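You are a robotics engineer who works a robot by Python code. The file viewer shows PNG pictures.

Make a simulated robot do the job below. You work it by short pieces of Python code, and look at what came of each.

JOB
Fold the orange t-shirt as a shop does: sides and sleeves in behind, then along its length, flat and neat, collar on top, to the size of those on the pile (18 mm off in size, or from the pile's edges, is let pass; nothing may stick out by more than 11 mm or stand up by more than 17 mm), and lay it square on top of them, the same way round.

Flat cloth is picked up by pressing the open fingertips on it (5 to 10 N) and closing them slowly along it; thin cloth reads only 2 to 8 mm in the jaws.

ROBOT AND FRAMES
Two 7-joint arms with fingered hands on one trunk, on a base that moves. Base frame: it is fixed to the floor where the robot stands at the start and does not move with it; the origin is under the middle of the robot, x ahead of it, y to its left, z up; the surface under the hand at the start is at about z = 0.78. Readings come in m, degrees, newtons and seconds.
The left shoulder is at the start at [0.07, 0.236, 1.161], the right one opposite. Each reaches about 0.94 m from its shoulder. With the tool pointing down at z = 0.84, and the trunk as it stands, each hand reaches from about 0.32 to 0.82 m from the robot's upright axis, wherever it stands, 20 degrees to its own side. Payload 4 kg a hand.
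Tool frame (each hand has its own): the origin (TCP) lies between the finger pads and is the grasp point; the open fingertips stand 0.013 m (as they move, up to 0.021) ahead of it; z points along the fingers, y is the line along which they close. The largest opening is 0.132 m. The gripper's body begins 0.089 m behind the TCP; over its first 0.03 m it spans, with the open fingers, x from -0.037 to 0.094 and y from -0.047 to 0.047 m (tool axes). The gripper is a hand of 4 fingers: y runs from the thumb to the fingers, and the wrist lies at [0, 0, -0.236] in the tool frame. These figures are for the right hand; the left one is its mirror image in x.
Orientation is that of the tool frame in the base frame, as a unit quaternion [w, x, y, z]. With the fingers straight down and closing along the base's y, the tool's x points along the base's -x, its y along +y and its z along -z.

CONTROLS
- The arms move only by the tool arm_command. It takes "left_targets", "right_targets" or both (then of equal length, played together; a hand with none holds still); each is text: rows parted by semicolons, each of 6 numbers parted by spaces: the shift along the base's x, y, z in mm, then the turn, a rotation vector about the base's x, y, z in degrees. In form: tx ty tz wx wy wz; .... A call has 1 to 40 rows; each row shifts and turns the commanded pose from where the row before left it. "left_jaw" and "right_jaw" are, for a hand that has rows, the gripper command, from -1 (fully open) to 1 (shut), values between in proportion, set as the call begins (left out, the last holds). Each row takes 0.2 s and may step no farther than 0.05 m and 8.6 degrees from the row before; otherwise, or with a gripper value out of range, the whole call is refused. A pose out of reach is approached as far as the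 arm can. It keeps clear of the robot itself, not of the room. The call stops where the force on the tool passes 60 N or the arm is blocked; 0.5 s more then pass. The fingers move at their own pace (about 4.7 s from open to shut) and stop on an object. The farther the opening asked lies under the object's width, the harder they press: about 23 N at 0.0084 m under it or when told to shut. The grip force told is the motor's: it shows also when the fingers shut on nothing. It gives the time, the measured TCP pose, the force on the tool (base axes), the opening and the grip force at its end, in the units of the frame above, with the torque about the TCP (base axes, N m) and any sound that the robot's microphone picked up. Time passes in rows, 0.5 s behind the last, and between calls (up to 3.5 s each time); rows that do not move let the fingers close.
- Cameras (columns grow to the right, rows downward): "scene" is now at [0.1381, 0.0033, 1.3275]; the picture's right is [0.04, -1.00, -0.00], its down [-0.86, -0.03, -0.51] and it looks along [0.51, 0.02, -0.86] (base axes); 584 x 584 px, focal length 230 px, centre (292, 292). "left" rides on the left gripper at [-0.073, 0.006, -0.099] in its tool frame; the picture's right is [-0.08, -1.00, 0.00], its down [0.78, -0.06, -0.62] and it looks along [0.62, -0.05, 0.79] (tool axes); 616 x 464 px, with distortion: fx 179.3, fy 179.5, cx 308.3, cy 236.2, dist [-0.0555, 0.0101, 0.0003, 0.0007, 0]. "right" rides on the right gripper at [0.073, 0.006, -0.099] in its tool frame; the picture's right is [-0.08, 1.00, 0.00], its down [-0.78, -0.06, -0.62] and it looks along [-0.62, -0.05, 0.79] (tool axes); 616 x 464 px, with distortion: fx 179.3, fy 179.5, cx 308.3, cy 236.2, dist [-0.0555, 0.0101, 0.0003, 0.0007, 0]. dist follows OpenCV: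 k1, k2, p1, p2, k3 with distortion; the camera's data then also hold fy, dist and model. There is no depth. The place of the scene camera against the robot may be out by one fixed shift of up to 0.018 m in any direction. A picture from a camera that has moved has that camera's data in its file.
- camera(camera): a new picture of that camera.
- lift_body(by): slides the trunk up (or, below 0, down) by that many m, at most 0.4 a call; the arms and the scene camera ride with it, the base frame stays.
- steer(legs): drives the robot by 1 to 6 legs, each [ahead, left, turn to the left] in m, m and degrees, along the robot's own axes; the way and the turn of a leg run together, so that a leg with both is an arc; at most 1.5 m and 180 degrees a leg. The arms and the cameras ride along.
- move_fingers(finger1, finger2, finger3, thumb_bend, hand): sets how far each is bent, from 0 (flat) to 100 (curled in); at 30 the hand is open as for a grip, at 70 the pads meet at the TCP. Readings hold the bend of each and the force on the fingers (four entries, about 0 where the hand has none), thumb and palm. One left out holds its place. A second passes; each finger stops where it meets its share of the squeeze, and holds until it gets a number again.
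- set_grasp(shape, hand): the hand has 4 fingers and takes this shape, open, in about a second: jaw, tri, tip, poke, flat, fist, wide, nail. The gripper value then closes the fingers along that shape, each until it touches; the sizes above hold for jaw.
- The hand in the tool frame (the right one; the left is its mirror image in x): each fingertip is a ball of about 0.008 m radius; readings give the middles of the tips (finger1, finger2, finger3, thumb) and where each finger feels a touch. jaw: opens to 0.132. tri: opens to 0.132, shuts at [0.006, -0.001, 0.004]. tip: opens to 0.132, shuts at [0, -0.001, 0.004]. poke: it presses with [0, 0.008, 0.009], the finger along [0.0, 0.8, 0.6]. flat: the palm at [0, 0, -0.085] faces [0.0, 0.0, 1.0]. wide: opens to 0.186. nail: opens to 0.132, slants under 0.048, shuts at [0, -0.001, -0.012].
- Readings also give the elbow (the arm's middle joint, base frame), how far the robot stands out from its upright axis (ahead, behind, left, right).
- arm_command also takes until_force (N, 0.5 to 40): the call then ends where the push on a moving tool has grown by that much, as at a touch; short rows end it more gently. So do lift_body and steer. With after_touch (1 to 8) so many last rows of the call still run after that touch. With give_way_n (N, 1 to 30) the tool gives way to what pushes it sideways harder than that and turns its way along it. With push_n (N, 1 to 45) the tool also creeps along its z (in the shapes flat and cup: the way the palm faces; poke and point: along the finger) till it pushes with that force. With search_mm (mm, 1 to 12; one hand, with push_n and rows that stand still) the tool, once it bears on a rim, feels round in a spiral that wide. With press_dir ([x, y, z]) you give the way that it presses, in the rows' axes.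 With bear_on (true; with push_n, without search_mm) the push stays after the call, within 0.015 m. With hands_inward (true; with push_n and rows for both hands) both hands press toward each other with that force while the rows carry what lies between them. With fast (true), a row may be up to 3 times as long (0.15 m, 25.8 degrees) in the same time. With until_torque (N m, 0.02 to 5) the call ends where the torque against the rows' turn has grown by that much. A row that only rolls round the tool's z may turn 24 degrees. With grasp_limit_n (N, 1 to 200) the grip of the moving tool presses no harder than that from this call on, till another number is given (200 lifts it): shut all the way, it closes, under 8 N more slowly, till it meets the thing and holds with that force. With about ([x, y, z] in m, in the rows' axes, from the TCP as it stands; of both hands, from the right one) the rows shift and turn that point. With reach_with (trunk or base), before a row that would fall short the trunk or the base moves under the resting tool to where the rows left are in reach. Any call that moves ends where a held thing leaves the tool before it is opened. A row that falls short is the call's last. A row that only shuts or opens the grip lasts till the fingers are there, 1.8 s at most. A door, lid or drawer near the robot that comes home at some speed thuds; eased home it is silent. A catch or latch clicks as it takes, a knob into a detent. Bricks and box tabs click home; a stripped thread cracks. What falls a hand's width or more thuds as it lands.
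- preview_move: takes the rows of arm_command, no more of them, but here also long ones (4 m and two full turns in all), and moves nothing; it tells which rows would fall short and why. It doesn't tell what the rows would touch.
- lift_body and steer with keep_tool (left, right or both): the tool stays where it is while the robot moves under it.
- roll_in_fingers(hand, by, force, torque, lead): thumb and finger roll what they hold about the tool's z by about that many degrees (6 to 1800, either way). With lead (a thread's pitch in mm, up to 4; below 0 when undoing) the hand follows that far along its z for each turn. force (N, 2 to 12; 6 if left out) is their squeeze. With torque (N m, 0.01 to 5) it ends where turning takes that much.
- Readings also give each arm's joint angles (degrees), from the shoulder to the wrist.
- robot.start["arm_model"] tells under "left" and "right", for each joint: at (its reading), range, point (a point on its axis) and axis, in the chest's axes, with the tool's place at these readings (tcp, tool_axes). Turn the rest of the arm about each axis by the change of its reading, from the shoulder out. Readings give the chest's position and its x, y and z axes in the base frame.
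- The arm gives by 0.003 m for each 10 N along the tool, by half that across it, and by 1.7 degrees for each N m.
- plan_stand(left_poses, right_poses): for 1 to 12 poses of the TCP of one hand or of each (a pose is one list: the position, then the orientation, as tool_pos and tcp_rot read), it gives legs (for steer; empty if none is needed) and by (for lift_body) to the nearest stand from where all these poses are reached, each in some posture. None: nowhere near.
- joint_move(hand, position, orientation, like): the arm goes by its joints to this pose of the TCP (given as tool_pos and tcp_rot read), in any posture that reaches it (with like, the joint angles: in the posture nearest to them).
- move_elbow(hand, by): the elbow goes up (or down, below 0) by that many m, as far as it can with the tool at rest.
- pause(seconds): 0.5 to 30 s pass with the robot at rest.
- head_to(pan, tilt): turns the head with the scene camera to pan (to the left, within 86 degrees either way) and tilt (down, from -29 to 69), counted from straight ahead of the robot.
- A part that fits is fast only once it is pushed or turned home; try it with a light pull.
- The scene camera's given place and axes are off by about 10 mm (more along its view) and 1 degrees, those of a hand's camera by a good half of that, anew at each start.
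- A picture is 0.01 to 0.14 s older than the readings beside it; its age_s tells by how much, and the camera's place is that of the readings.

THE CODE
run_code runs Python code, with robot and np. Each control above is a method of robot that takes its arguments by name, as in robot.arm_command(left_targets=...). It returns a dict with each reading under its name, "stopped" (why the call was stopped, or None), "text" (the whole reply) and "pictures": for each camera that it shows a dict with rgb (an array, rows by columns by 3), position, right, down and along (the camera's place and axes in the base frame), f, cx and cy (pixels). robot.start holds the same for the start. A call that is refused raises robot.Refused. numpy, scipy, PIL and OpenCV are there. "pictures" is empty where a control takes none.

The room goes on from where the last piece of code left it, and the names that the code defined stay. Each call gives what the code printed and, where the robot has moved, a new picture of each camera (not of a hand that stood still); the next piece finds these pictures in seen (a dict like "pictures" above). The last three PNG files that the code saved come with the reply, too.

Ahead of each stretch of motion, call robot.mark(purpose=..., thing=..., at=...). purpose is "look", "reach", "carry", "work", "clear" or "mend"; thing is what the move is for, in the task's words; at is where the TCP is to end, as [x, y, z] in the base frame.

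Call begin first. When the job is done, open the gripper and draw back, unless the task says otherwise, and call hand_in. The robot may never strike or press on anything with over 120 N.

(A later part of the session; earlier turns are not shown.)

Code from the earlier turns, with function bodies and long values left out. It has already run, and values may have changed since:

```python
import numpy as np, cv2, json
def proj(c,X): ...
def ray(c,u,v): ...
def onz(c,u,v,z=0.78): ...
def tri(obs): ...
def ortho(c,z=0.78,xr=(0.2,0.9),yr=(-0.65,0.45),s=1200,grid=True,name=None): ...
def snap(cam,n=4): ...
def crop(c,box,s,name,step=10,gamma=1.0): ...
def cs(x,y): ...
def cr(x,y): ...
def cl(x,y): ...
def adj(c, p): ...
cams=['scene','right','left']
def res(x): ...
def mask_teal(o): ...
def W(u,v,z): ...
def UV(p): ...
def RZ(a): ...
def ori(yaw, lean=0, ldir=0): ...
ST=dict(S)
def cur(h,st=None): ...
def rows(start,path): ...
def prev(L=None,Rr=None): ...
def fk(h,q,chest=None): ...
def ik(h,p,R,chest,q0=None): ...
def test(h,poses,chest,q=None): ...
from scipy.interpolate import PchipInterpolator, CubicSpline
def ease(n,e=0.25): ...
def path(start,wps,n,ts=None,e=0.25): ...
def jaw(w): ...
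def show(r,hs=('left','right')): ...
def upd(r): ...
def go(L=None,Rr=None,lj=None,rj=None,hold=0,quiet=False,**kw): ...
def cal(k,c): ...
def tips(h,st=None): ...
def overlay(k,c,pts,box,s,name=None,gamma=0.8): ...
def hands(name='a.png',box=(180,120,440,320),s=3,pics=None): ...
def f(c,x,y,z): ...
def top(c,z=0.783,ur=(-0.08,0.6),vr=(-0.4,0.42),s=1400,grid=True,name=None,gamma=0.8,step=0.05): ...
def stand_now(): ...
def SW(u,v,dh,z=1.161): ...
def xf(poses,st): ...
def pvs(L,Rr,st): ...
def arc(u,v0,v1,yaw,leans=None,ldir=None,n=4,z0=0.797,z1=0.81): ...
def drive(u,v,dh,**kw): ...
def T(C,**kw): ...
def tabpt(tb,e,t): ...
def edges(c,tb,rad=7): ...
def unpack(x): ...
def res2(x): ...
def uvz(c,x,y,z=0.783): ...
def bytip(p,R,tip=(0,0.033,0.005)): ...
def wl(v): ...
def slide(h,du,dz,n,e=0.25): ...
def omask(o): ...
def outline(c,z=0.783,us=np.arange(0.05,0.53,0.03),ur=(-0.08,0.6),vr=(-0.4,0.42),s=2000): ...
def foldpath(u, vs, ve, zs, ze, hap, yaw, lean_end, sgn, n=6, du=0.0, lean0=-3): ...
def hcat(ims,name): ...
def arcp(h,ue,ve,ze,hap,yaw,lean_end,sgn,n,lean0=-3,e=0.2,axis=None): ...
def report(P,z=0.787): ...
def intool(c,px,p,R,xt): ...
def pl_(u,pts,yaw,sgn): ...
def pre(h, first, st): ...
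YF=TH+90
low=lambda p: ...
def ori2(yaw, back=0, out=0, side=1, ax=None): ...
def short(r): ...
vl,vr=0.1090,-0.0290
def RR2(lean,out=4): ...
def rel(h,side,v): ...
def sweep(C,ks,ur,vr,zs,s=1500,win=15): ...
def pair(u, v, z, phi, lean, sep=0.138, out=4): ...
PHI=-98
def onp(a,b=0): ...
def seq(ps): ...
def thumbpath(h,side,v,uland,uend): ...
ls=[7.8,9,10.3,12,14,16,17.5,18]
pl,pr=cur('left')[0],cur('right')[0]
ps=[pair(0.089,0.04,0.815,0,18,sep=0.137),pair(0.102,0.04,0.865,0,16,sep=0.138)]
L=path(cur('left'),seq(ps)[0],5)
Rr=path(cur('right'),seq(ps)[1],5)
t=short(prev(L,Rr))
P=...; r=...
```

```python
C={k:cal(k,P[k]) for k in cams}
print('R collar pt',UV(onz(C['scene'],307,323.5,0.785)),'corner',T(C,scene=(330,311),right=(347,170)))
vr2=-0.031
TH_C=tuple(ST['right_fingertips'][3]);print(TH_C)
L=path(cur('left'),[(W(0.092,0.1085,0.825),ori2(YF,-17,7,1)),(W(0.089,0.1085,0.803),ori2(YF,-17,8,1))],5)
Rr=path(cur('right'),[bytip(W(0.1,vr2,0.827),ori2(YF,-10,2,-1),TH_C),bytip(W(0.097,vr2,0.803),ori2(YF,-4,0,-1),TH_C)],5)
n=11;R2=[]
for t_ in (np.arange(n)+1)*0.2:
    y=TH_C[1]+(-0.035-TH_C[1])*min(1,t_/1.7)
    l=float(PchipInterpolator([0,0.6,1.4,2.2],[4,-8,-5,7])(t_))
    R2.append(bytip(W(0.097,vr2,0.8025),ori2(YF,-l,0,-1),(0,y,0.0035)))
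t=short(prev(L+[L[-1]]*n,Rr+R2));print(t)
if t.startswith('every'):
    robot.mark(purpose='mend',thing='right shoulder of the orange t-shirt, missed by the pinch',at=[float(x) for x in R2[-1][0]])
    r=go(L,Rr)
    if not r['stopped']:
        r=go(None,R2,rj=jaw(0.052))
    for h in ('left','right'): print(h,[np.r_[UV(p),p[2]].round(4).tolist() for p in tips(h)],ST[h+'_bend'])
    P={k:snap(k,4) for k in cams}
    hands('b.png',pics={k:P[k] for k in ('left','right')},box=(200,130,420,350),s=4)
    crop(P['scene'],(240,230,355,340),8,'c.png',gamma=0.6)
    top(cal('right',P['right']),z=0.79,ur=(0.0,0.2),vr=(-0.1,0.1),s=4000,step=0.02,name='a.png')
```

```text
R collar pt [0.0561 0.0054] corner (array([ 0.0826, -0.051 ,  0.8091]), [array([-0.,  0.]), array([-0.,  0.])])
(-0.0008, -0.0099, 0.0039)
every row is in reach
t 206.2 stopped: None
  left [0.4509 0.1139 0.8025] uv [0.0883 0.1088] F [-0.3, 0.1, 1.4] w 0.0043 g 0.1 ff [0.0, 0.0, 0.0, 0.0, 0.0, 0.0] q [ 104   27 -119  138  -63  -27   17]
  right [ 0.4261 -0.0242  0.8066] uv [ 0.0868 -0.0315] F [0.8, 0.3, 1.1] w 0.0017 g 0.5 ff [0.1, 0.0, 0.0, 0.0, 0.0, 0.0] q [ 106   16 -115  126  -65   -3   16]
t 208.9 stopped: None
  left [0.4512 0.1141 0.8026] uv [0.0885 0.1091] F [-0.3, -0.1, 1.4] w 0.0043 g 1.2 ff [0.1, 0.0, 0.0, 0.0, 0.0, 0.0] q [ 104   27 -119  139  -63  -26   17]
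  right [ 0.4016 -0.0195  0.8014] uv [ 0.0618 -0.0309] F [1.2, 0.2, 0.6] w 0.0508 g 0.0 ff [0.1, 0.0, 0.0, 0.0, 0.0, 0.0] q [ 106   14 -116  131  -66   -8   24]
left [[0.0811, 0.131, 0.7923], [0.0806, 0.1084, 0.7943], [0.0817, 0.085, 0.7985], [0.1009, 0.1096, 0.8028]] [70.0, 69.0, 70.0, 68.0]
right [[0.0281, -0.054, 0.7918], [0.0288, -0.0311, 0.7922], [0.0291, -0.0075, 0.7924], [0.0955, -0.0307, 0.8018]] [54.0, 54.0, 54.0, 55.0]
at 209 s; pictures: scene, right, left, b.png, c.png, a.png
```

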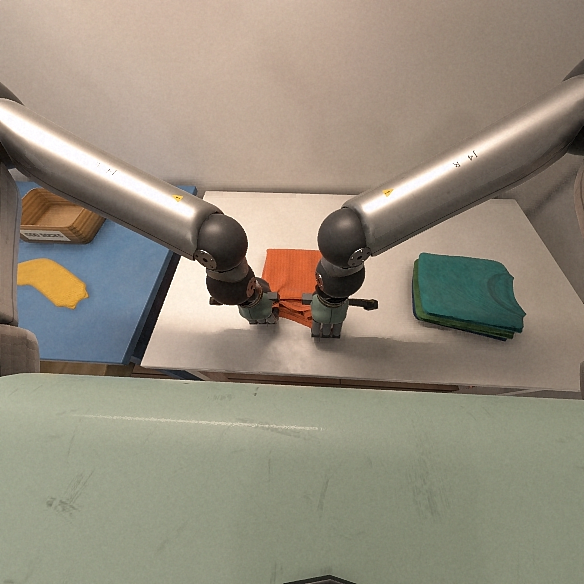

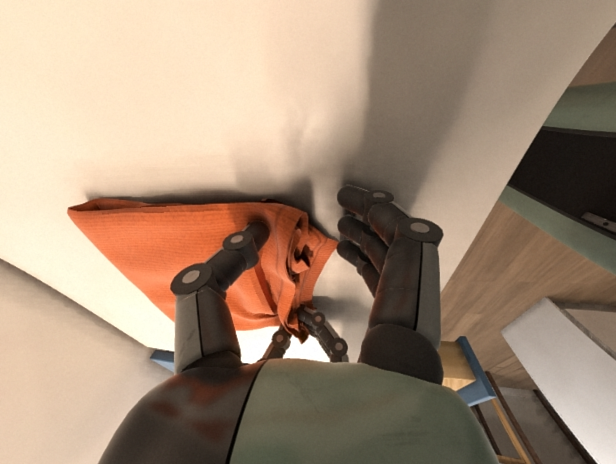

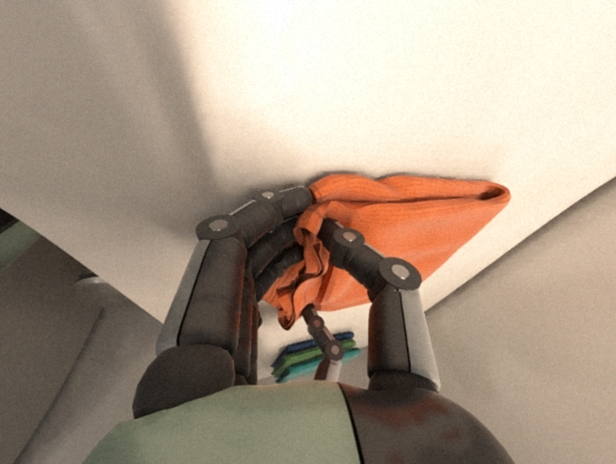

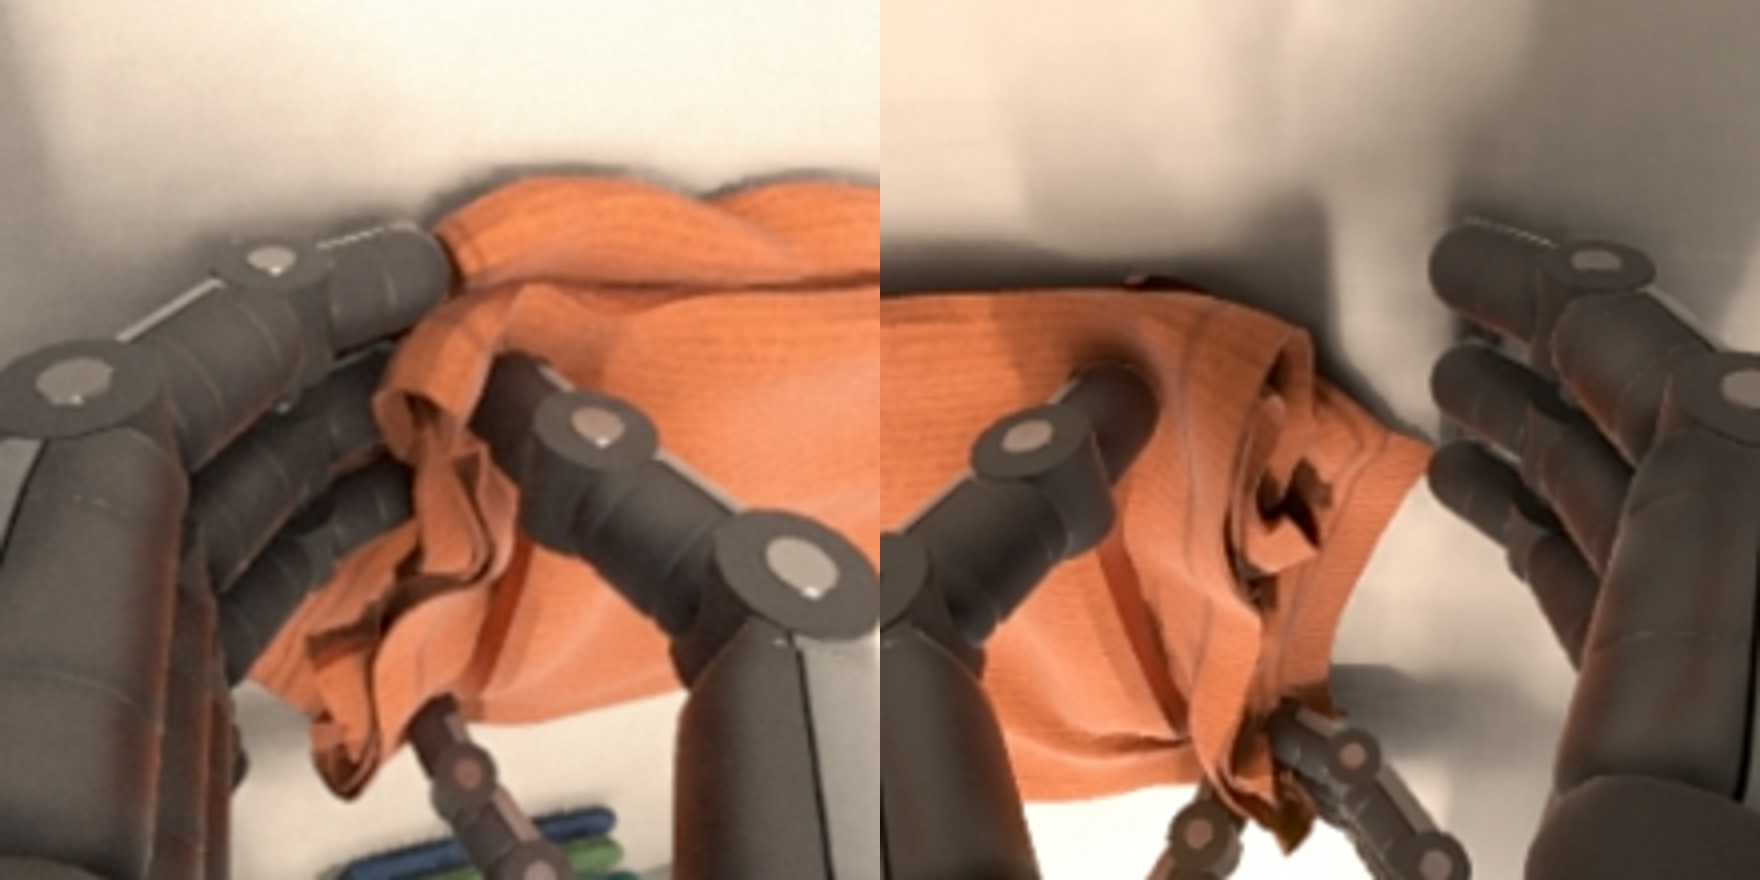

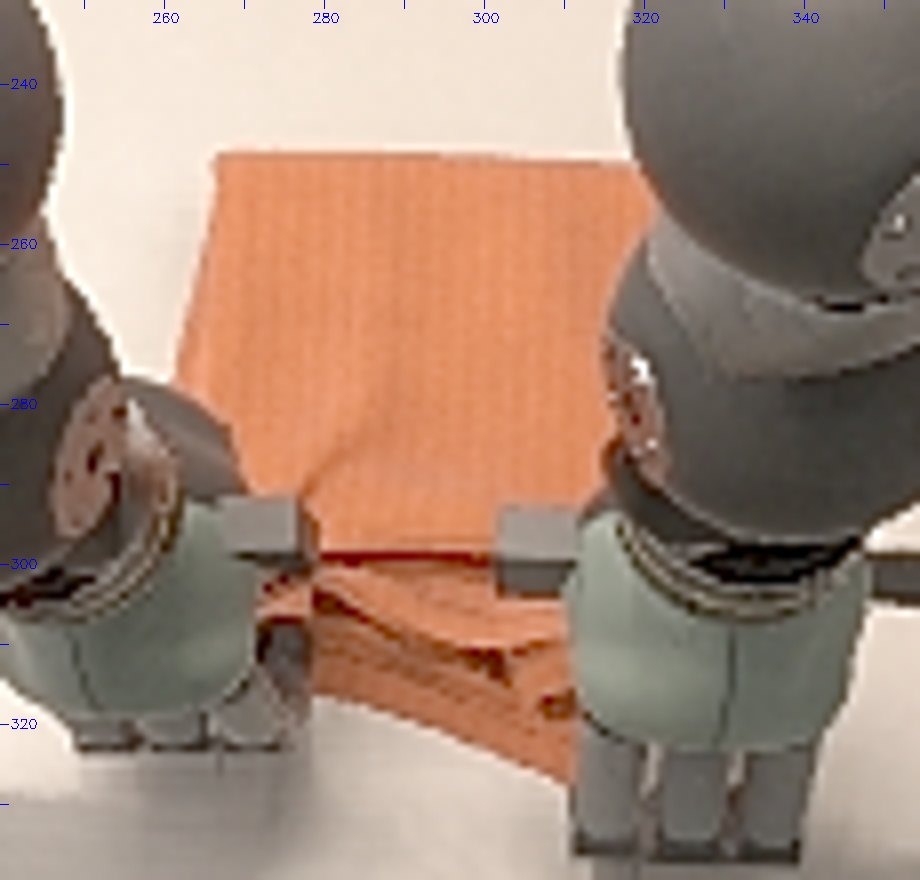

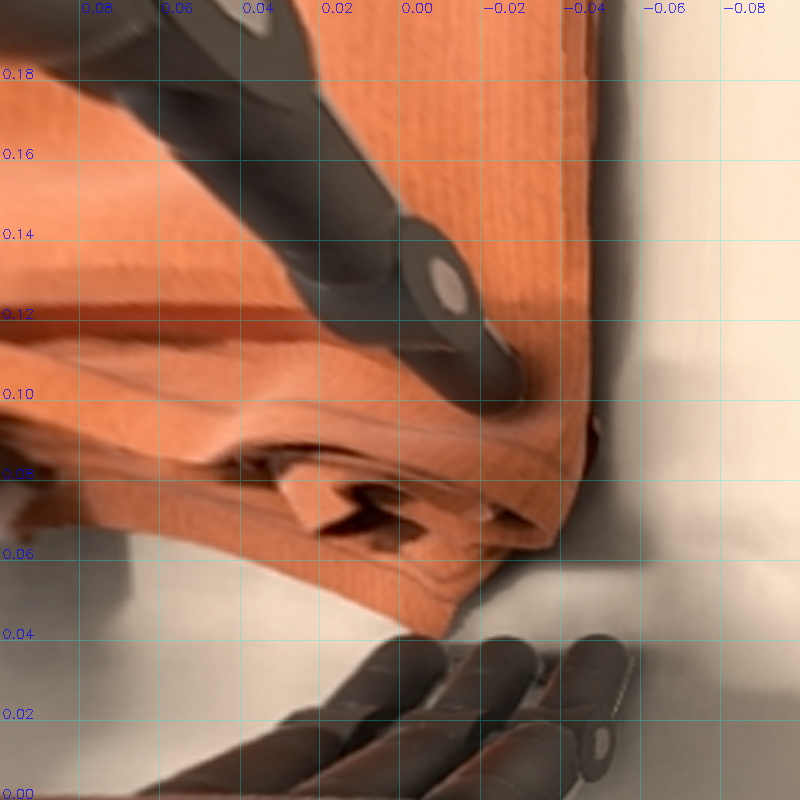

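```python
def Rth(l): return ori2(YF,-l,0,-1)
R1=[bytip(W(0.097,vr2,0.7985),Rth(7.8),(0,-0.0345,0.0035))]
r=go(None,path(cur('right'),R1,2),hold=3,push_n=7)
print([np.r_[UV(p),p[2]].round(4).tolist() for p in tips('right')])
p0=tips('right')[3];R2=[]
for k in range(1,10):
    s=max(0.0185,0.067-0.0056*k);l=min(26,np.degrees(np.arcsin(0.009/s)))
    R2.append(bytip(p0+[0,0,0],Rth(l),(0,-s/2-0.001,0.0035)))
L2=[cur('left')]*len(R2)
t=short(prev(L2,R2));print(t)
if t.startswith('every') and not r['stopped']:
    r=go(L2,R2,lj=jaw(0.001),rj=jaw(0.001),hold=2,push_n=7)
    for h in ('left','right'): print(h,[np.r_[UV(p),p[2]].round(4).tolist() for p in tips(h)],ST[h+'_bend'])
    P={k:snap(k,4) for k in cams}
    hands('b.png',pics={k:P[k] for k in ('left','right')},box=(200,130,420,350),s=4)
    crop(P['scene'],(240,230,355,340),8,'c.png',gamma=0.6)
```

```text
t 210.2 stopped: None
  left [0.4511 0.1144 0.8024] uv [0.0884 0.1093] F [-0.4, -0.2, 1.5] w 0.0043 g 0.7 ff [0.1, 0.0, 0.1, 0.0, 0.0, 0.0] q [ 104   27 -119  139  -63  -26   17]
  right [ 0.4011 -0.0193  0.799 ] uv [ 0.0613 -0.0308] F [0.2, 1.1, 6.8] w 0.0518 g 0.1 ff [0.0, 3.1, 2.3, 0.0, 0.0, 0.1] q [ 106   13 -116  131  -66  -10   24]
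[[0.0277, -0.0538, 0.7888], [0.0284, -0.0309, 0.7893], [0.029, -0.0073, 0.7902], [0.0972, -0.0309, 0.7992]]
every row is in reach
t 212.9 stopped: None
  left [0.4527 0.1134 0.7996] uv [0.0901 0.1086] F [-0.7, -0.8, 6.6] w 0.0013 g 22.9 ff [0.0, 0.3, 0.1, 0.0, 0.0, 0.0] q [ 103   27 -119  138  -63  -27   16]
  right [ 0.426  -0.0237  0.7971] uv [ 0.0866 -0.031 ] F [-1.0, 1.2, 4.2] w 0.0007 g 8.5 ff [0.0, 2.2, 0.0, 0.0, 0.0, 0.0] q [ 106    2 -121  136  -75  -30   42]
left [[0.0913, 0.1314, 0.7954], [0.0802, 0.1074, 0.7899], [0.0914, 0.0856, 0.8028], [0.0964, 0.1085, 0.8003]] [74.0, 67.0, 74.0, 71.0]
right [[0.0863, -0.054, 0.791], [0.079, -0.0309, 0.788], [0.0847, -0.008, 0.7899], [0.1017, -0.0309, 0.7999]] [72.0, 68.0, 71.0, 68.0]
at 214 s; pictures: scene, right, left, b.png, c.png
```

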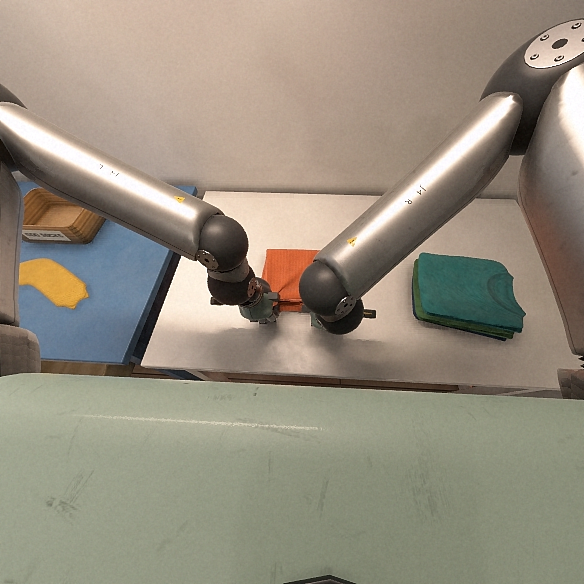

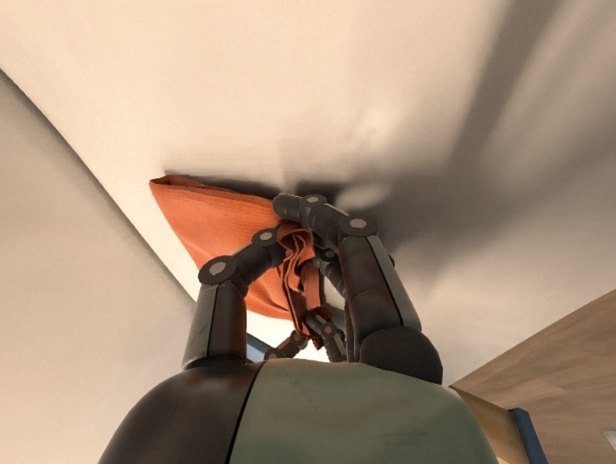

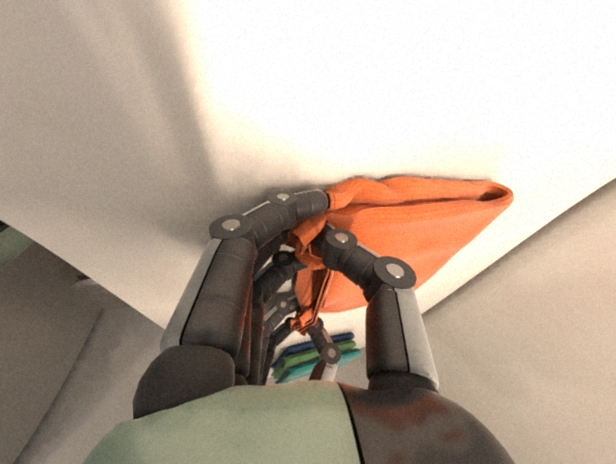

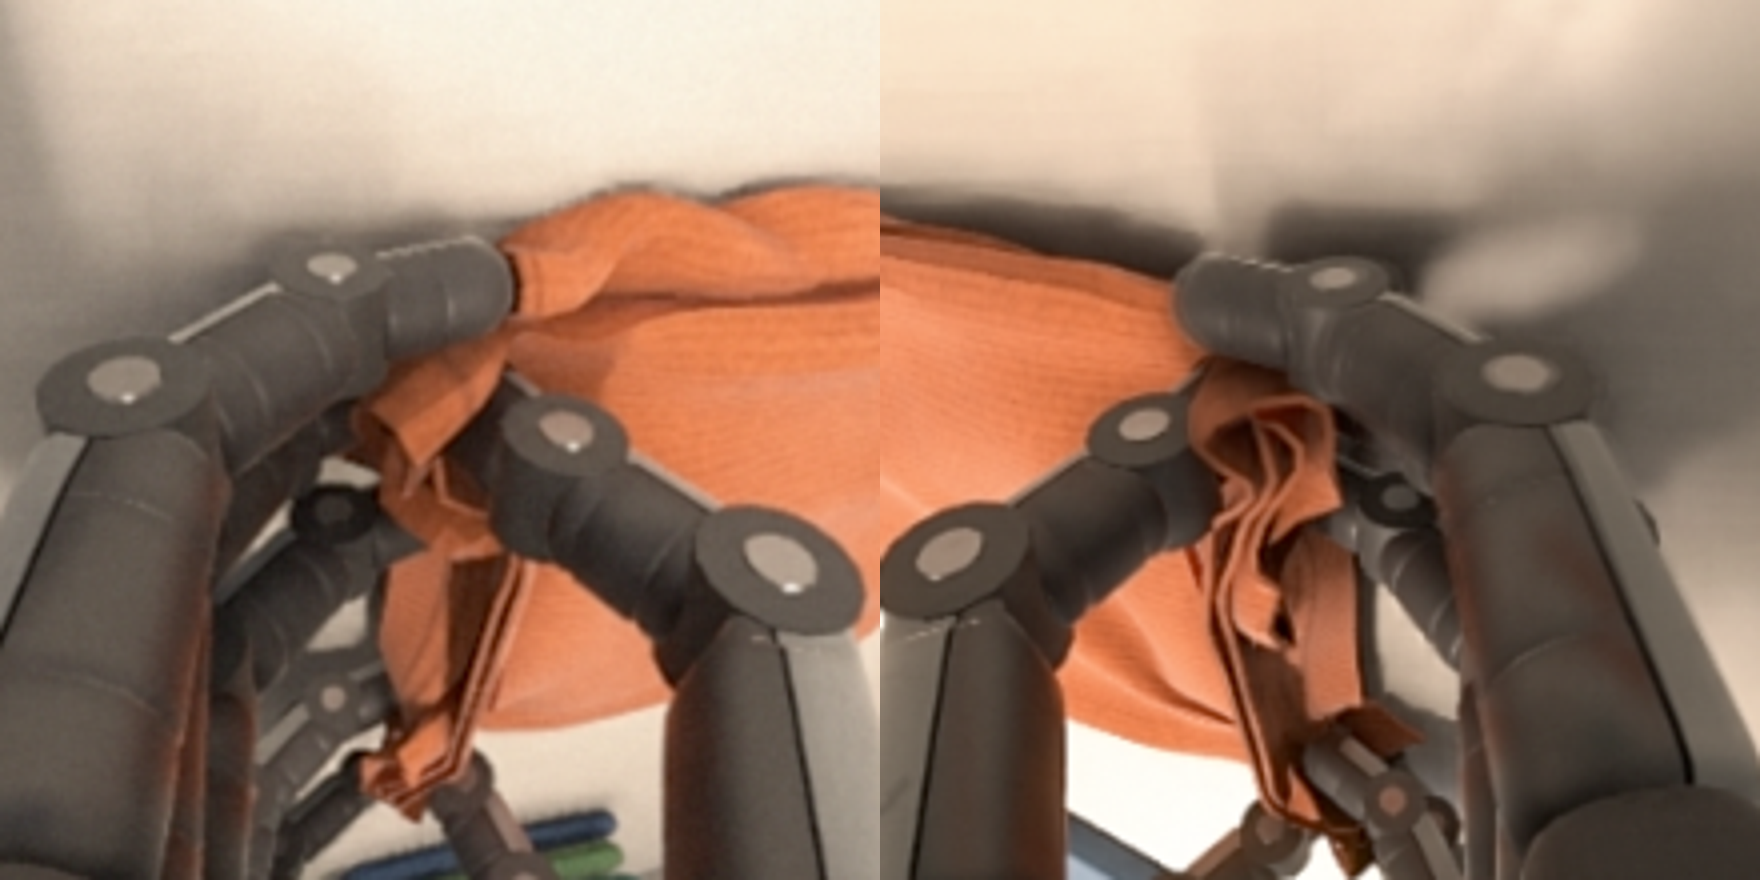

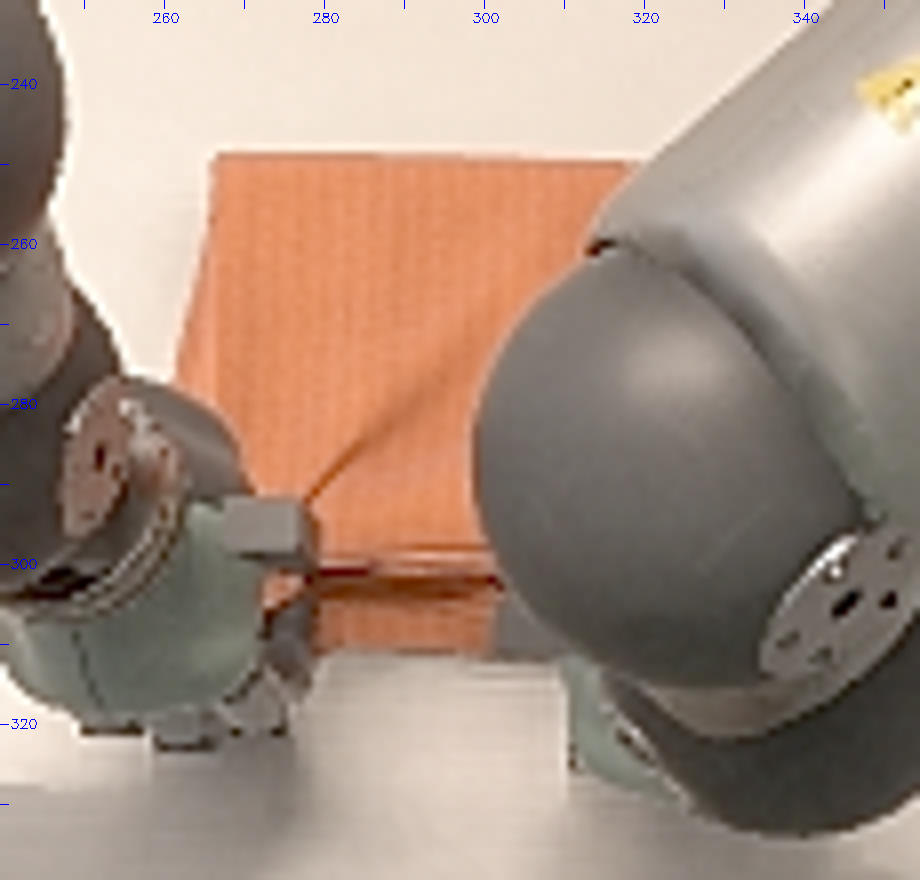

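```python
print(ST['time'],UV(cur('left')[0]),UV(cur('right')[0]),ST['left_gripper_width'],ST['right_gripper_width'])
ps=[pair(0.089,0.039,0.815,0,21,sep=0.139),pair(0.102,0.039,0.865,0,18,sep=0.139)]
ps[0]=[(ps[0][0][0],ori2(YF,-17,7,1)),(ps[0][1][0],ori2(YF,-24,1.5,-1))]
L=path(cur('left'),seq(ps)[0],5);Rr=path(cur('right'),seq(ps)[1],5)
t=short(prev(L,Rr));print(t)
if t.startswith('every') and ST['time']<215:
    robot.mark(purpose='carry',thing='folded orange t-shirt, turned over onto the pile',at=[float(x) for x in pair(*onp(0.075),0.865,PHI,-20)[1][0]])
    r=go(L,Rr)
    for h in ('left','right'): print(h,[np.r_[UV(p),p[2]].round(4).tolist() for p in tips(h)],ST[h+'_bend'])
    P={k:snap(k,4) for k in cams}
    hands('b.png',pics={k:P[k] for k in ('left','right')},box=(200,130,420,350),s=4)
    crop(P['scene'],(240,230,355,340),8,'c.png',gamma=0.6)
```

```text
212.9 [0.0901 0.1086] [ 0.0866 -0.031 ] 0.0013 0.0007
every row is in reach
t 219.6 stopped: None
  left [0.4643 0.1108 0.8626] uv [0.102 0.108] F [0.1, -1.2, -0.2] w 0.0007 g 23.1 ff [0.1, 0.1, 0.1, 0.1, 0.0, 0.0] q [ 113   24 -112  140  -70  -14   24]
  right [ 0.4421 -0.0258  0.864 ] uv [ 0.1028 -0.0304] F [0.9, 1.0, -0.5] w 0.0 g 23.0 ff [0.1, 0.0, 0.1, 0.0, 0.0, 0.0] q [ 114   17 -113  136  -67  -13   26]
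left [[0.106, 0.1311, 0.8626], [0.0911, 0.1075, 0.8518], [0.1034, 0.0848, 0.8641], [0.1072, 0.1082, 0.8634]] [76.0, 67.0, 74.0, 72.0]
right [[0.1113, -0.0538, 0.8649], [0.0926, -0.0297, 0.855], [0.102, -0.0072, 0.8599], [0.1128, -0.0309, 0.8651]] [78.0, 67.0, 72.0, 69.0]
at 220 s; pictures: scene, right, left, b.png, c.png
```

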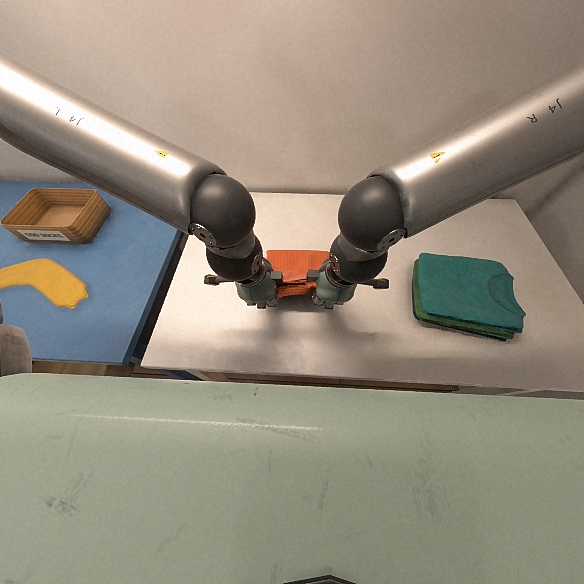

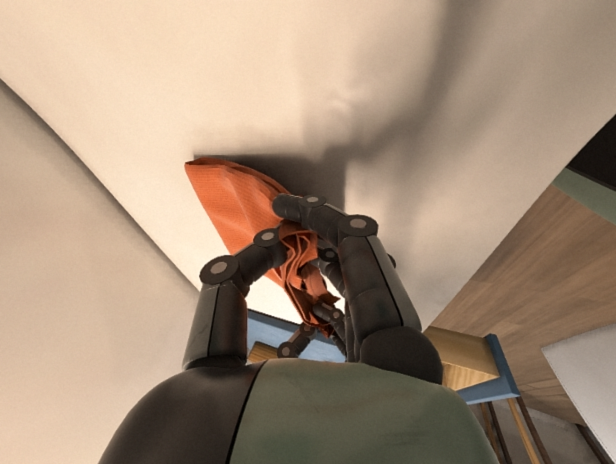

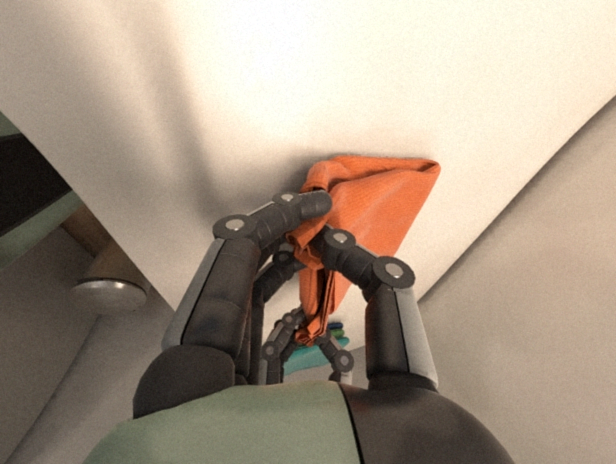

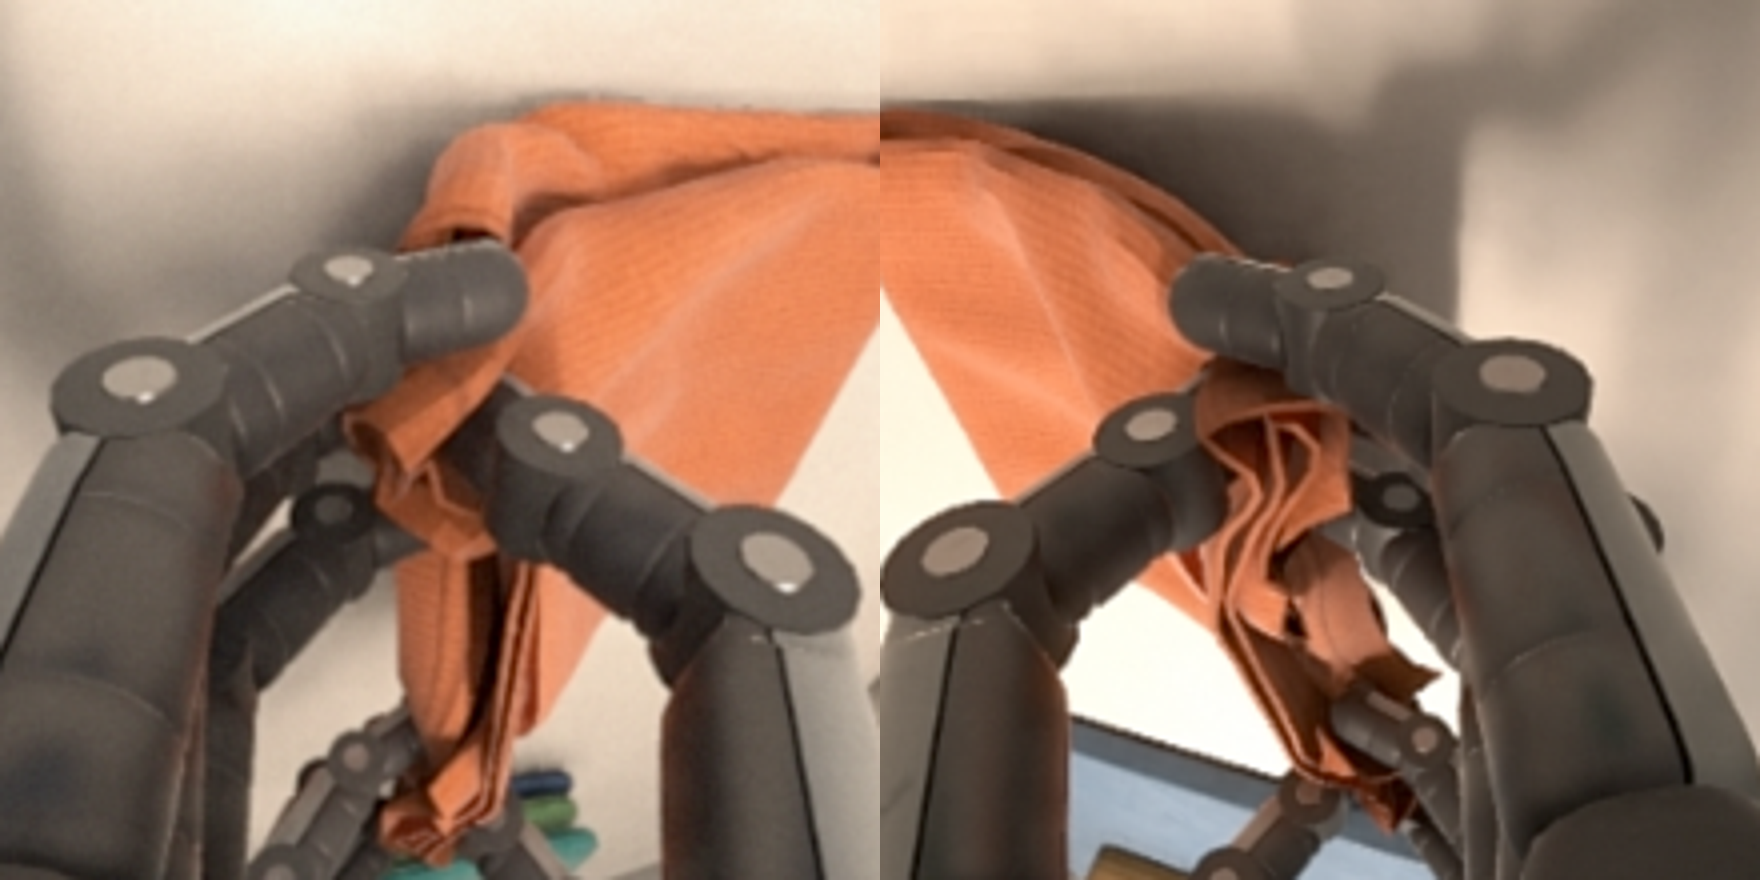

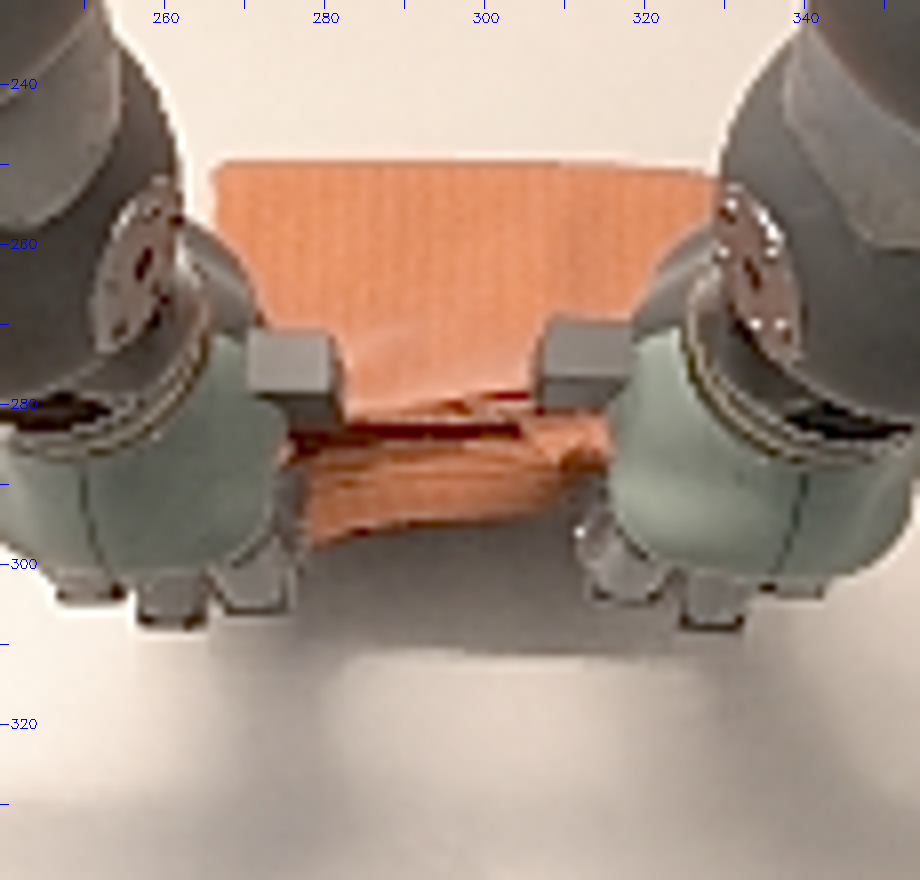

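```python
def back_to_here(c,bu,bv,bh):
    d=np.array(c)-[bu,bv];a=np.radians(-bh);loc=np.array([d[0]*np.cos(a)-d[1]*np.sin(a),d[0]*np.sin(a)+d[1]*np.cos(a)]);return loc
res=[]
for bu,bv,bh in [(-0.24,-0.04,-35),(-0.24,-0.08,-35),(-0.24,-0.08,-30),(-0.24,-0.12,-30),(-0.24,-0.12,-37),(-0.24,-0.16,-25),(-0.22,-0.06,-40),(-0.22,-0.1,-40)]:
  st=SW(bu,bv,bh);loc=back_to_here(onp(-0.125),bu,bv,bh)
  o=[]
  for le in (-10,-20,-28):
    c0=np.array([bu,bv])+0.46*np.array([np.cos(np.radians(bh)),np.sin(np.radians(bh))])
    ps=[pair(*c0,1.06,bh,15),pair(*onp(-0.125),1.055,PHI,10),pair(*onp(-0.03),0.99,PHI,le/3),pair(*onp(0.04),0.92,PHI,le*2/3),pair(*onp(0.075),0.865,PHI,le),pair(*onp(0.15),0.865,PHI,0)]
    t=pvs(*seq(ps),st);o.append('ok' if t.startswith('every') else t[:95].replace('would fall short',''))
  print(bu,bv,bh,loc.round(3),o)
```

```text
-0.24 -0.04 -35 [0.47  0.045] ["left hand : row 4, 5, 6 (row 4: the arm would meet the robot's body; short by 0", "left hand : row 4, 5, 6 (row 4: the arm would meet the robot's body; short by 0", "left hand : row 4, 5, 6 (row 4: the arm would meet the robot's body; short by 0"]
-0.24 -0.08 -35 [0.447 0.078] ["left hand : row 5, 6 (row 5: the arm would meet the robot's body; short by 0.03", "left hand : row 4, 5, 6 (row 4: the arm would meet the robot's body; short by 0", "left hand : row 4, 5, 6 (row 4: the arm would meet the robot's body; short by 0"]
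-0.24 -0.08 -30 [0.452 0.039] ["left hand : row 4, 5, 6 (row 4: the arm would meet the robot's body; short by 0", "left hand : row 4, 5, 6 (row 4: the arm would meet the robot's body; short by 0", "left hand : row 4, 5, 6 (row 4: the arm would meet the robot's body; short by 0"]
-0.24 -0.12 -30 [0.432 0.073] ["left hand : row 5, 6 (row 5: the arm would meet the robot's body; short by 0.02", 'left hand : row 4, 5, 6 (row 4: joint 2 at its end (1 is at the shoulder); shor', "left hand : row 4, 5, 6 (row 4: the arm would meet the robot's body; short by 0"]
-0.24 -0.12 -37 [0.42  0.125] ['ok', "left hand : row 5, 6 (row 5: the arm would meet the robot's body; short by 0.03", "left hand : row 5, 6 (row 5: the arm would meet the robot's body; short by 0.06"]
-0.24 -0.16 -25 [0.42  0.072] ['left hand : row 5, 6 (row 5: joint 2, 5 at its end (1 is at the shoulder); shor', "left hand : row 4, 5, 6 (row 4: the arm would meet the robot's body; short by 0", "left hand : row 4, 5, 6 (row 4: the arm would meet the robot's body; short by 0"]
-0.22 -0.06 -40 [0.436 0.088] ["left hand : row 5, 6 (row 5: the arm would meet the robot's body; short by 0.00", "left hand : row 5, 6 (row 5: the arm would meet the robot's body; short by 0.06", "left hand : row 4, 5, 6 (row 4: the arm would meet the robot's body; short by 0"]
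-0.22 -0.1 -40 [0.41  0.119] ['ok', "left hand : row 5, 6 (row 5: the arm would meet the robot's body; short by 0.02", "left hand : row 5, 6 (row 5: the arm would meet the robot's body; short by 0.06"]
at 220 s; pictures: scene
```

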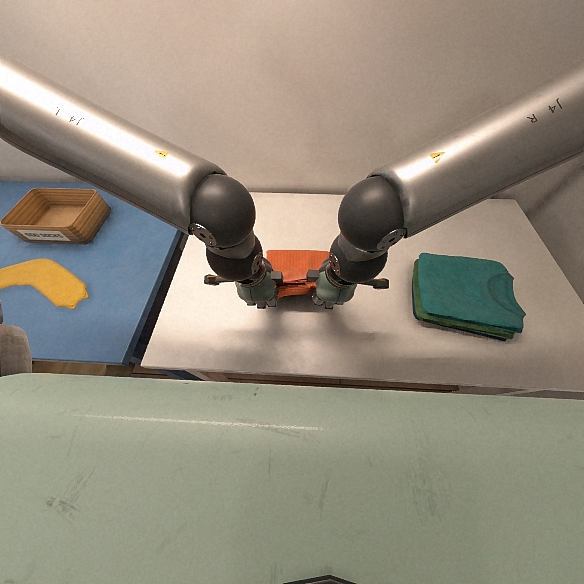

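```python
for bu,bv,bh in [(-0.24,0.0,-45),(-0.24,0.0,-52),(-0.24,-0.04,-45),(-0.24,-0.04,-52),(-0.24,-0.08,-45),(-0.24,-0.08,-50),(-0.24,-0.12,-45),(-0.24,-0.16,-40)]:
  st=SW(bu,bv,bh);loc=back_to_here(onp(-0.115),bu,bv,bh)
  o=[]
  for le in (-12,-20,-27):
    c0=np.array([bu,bv])+0.46*np.array([np.cos(np.radians(bh)),np.sin(np.radians(bh))])
    ps=[pair(*c0,1.06,bh,15),pair(*onp(-0.115),1.045,PHI,10),pair(*onp(-0.03),0.99,PHI,le/3),pair(*onp(0.04),0.92,PHI,le*2/3),pair(*onp(0.08),0.865,PHI,le),pair(*onp(0.15),0.865,PHI,0)]
    t=pvs(*seq(ps),st);o.append('ok' if t.startswith('every') else t[:100].replace('would fall short',''))
  print(bu,bv,bh,loc.round(3),o)
```

```text
-0.24 0.0 -45 [0.489 0.09 ] ['left hand : row 4, 5, 6 (row 4: joint 3 at its end (1 is at the shoulder); short by ', 'left hand : row 4, 5, 6 (row 4: joint 3 at its end (1 is at the shoulder); short by ', 'left hand : row 4, 5, 6 (row 4: joint 3, 5 at its end (1 is at the shoulder); short ']
-0.24 0.0 -52 [0.474 0.149] ['left hand : row 5, 6 (row 5: joint 3 at its end (1 is at the shoulder); short by 0.0', 'left hand : row 4, 5, 6 (row 4: joint 3, 5 at its end (1 is at the shoulder); short ', 'left hand : row 4, 5, 6 (row 4: joint 3, 5 at its end (1 is at the shoulder); short ']
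-0.24 -0.04 -45 [0.461 0.118] ['left hand : row 5, 6 (row 5: joint 3 at its end (1 is at the shoulder); short by 0.0', 'left hand : row 5, 6 (row 5: joint 3 at its end (1 is at the shoulder); short by 0.0', 'left hand : row 4, 5, 6 (row 4: joint 3, 5 at its end (1 is at the shoulder); short ']
-0.24 -0.04 -52 [0.443 0.173] ['ok', 'left hand : row 5, 6 (row 5: joint 3, 5 at its end (1 is at the shoulder); short by ', 'left hand : row 5, 6 (row 5: joint 3, 5 at its end (1 is at the shoulder); short by ']
-0.24 -0.08 -45 [0.432 0.146] ['ok', 'left hand : row 5, 6 (row 5: joint 3, 5 at its end (1 is at the shoulder); short by ', 'left hand : row 5, 6 (row 5: joint 3, 5 at its end (1 is at the shoulder); short by ']
-0.24 -0.08 -50 [0.418 0.183] ['ok', 'left hand : row 5 (row 5: joint 3, 5 at its end (1 is at the shoulder); short by 0.0', 'left hand : row 5, 6 (row 5: joint 3, 5 at its end (1 is at the shoulder); short by ']
-0.24 -0.12 -45 [0.404 0.174] ['ok', 'ok', 'left hand : row 5, 6 (row 5: joint 3, 5 at its end (1 is at the shoulder); short by ']
-0.24 -0.16 -40 [0.392 0.169] ['ok', 'ok', 'left hand : row 5 (row 5: joint 2, 3, 5 at its end (1 is at the shoulder); short by ']
at 220 s; pictures: scene
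```

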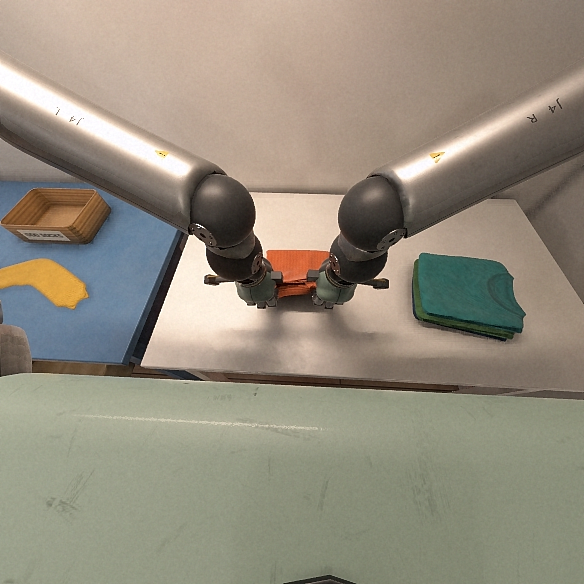

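```python
ps=[pair(0.135,0.039,0.94,0,16,sep=0.139),pair(0.165,0.039,1.015,-4,13,sep=0.139),pair(0.17,0.039,1.052,-27,11,sep=0.139),pair(0.17,0.039,1.06,-53,10,sep=0.139)]
ts=[0,0.22,0.46,0.74,1]
L=path(cur('left'),seq(ps)[0],16,ts=ts,e=0.18);Rr=path(cur('right'),seq(ps)[1],16,ts=ts,e=0.18)
t=short(prev(L,Rr));print(t)
if t.startswith('every'):
    r=go(L,Rr)
    P={k:snap(k,4) for k in cams}
    hands('b.png',pics={k:P[k] for k in ('left','right')},box=(200,130,420,350),s=4)
    crop(P['scene'],(200,130,400,330),5,'c.png',gamma=0.7)
```

```text
every row is in reach
t 223.3 stopped: None
  left [0.5815 0.0639 1.06  ] uv [0.2254 0.0812] F [-0.3, -0.3, 0.0] w 0.0 g 23.5 ff [0.0, 0.1, 0.0, 0.0, 0.0, 0.1] q [ 132   24 -113  100  -66   37  -63]
  right [ 0.458  -0.0006  1.0594] uv [ 0.1143 -0.0029] F [1.2, 0.4, -1.0] w 0.0 g 23.5 ff [0.1, 0.1, 0.0, 0.0, 0.1, 0.1] q [ 143   11 -107  117  -69   36   67]
at 225 s; pictures: scene, right, left, b.png, c.png
```

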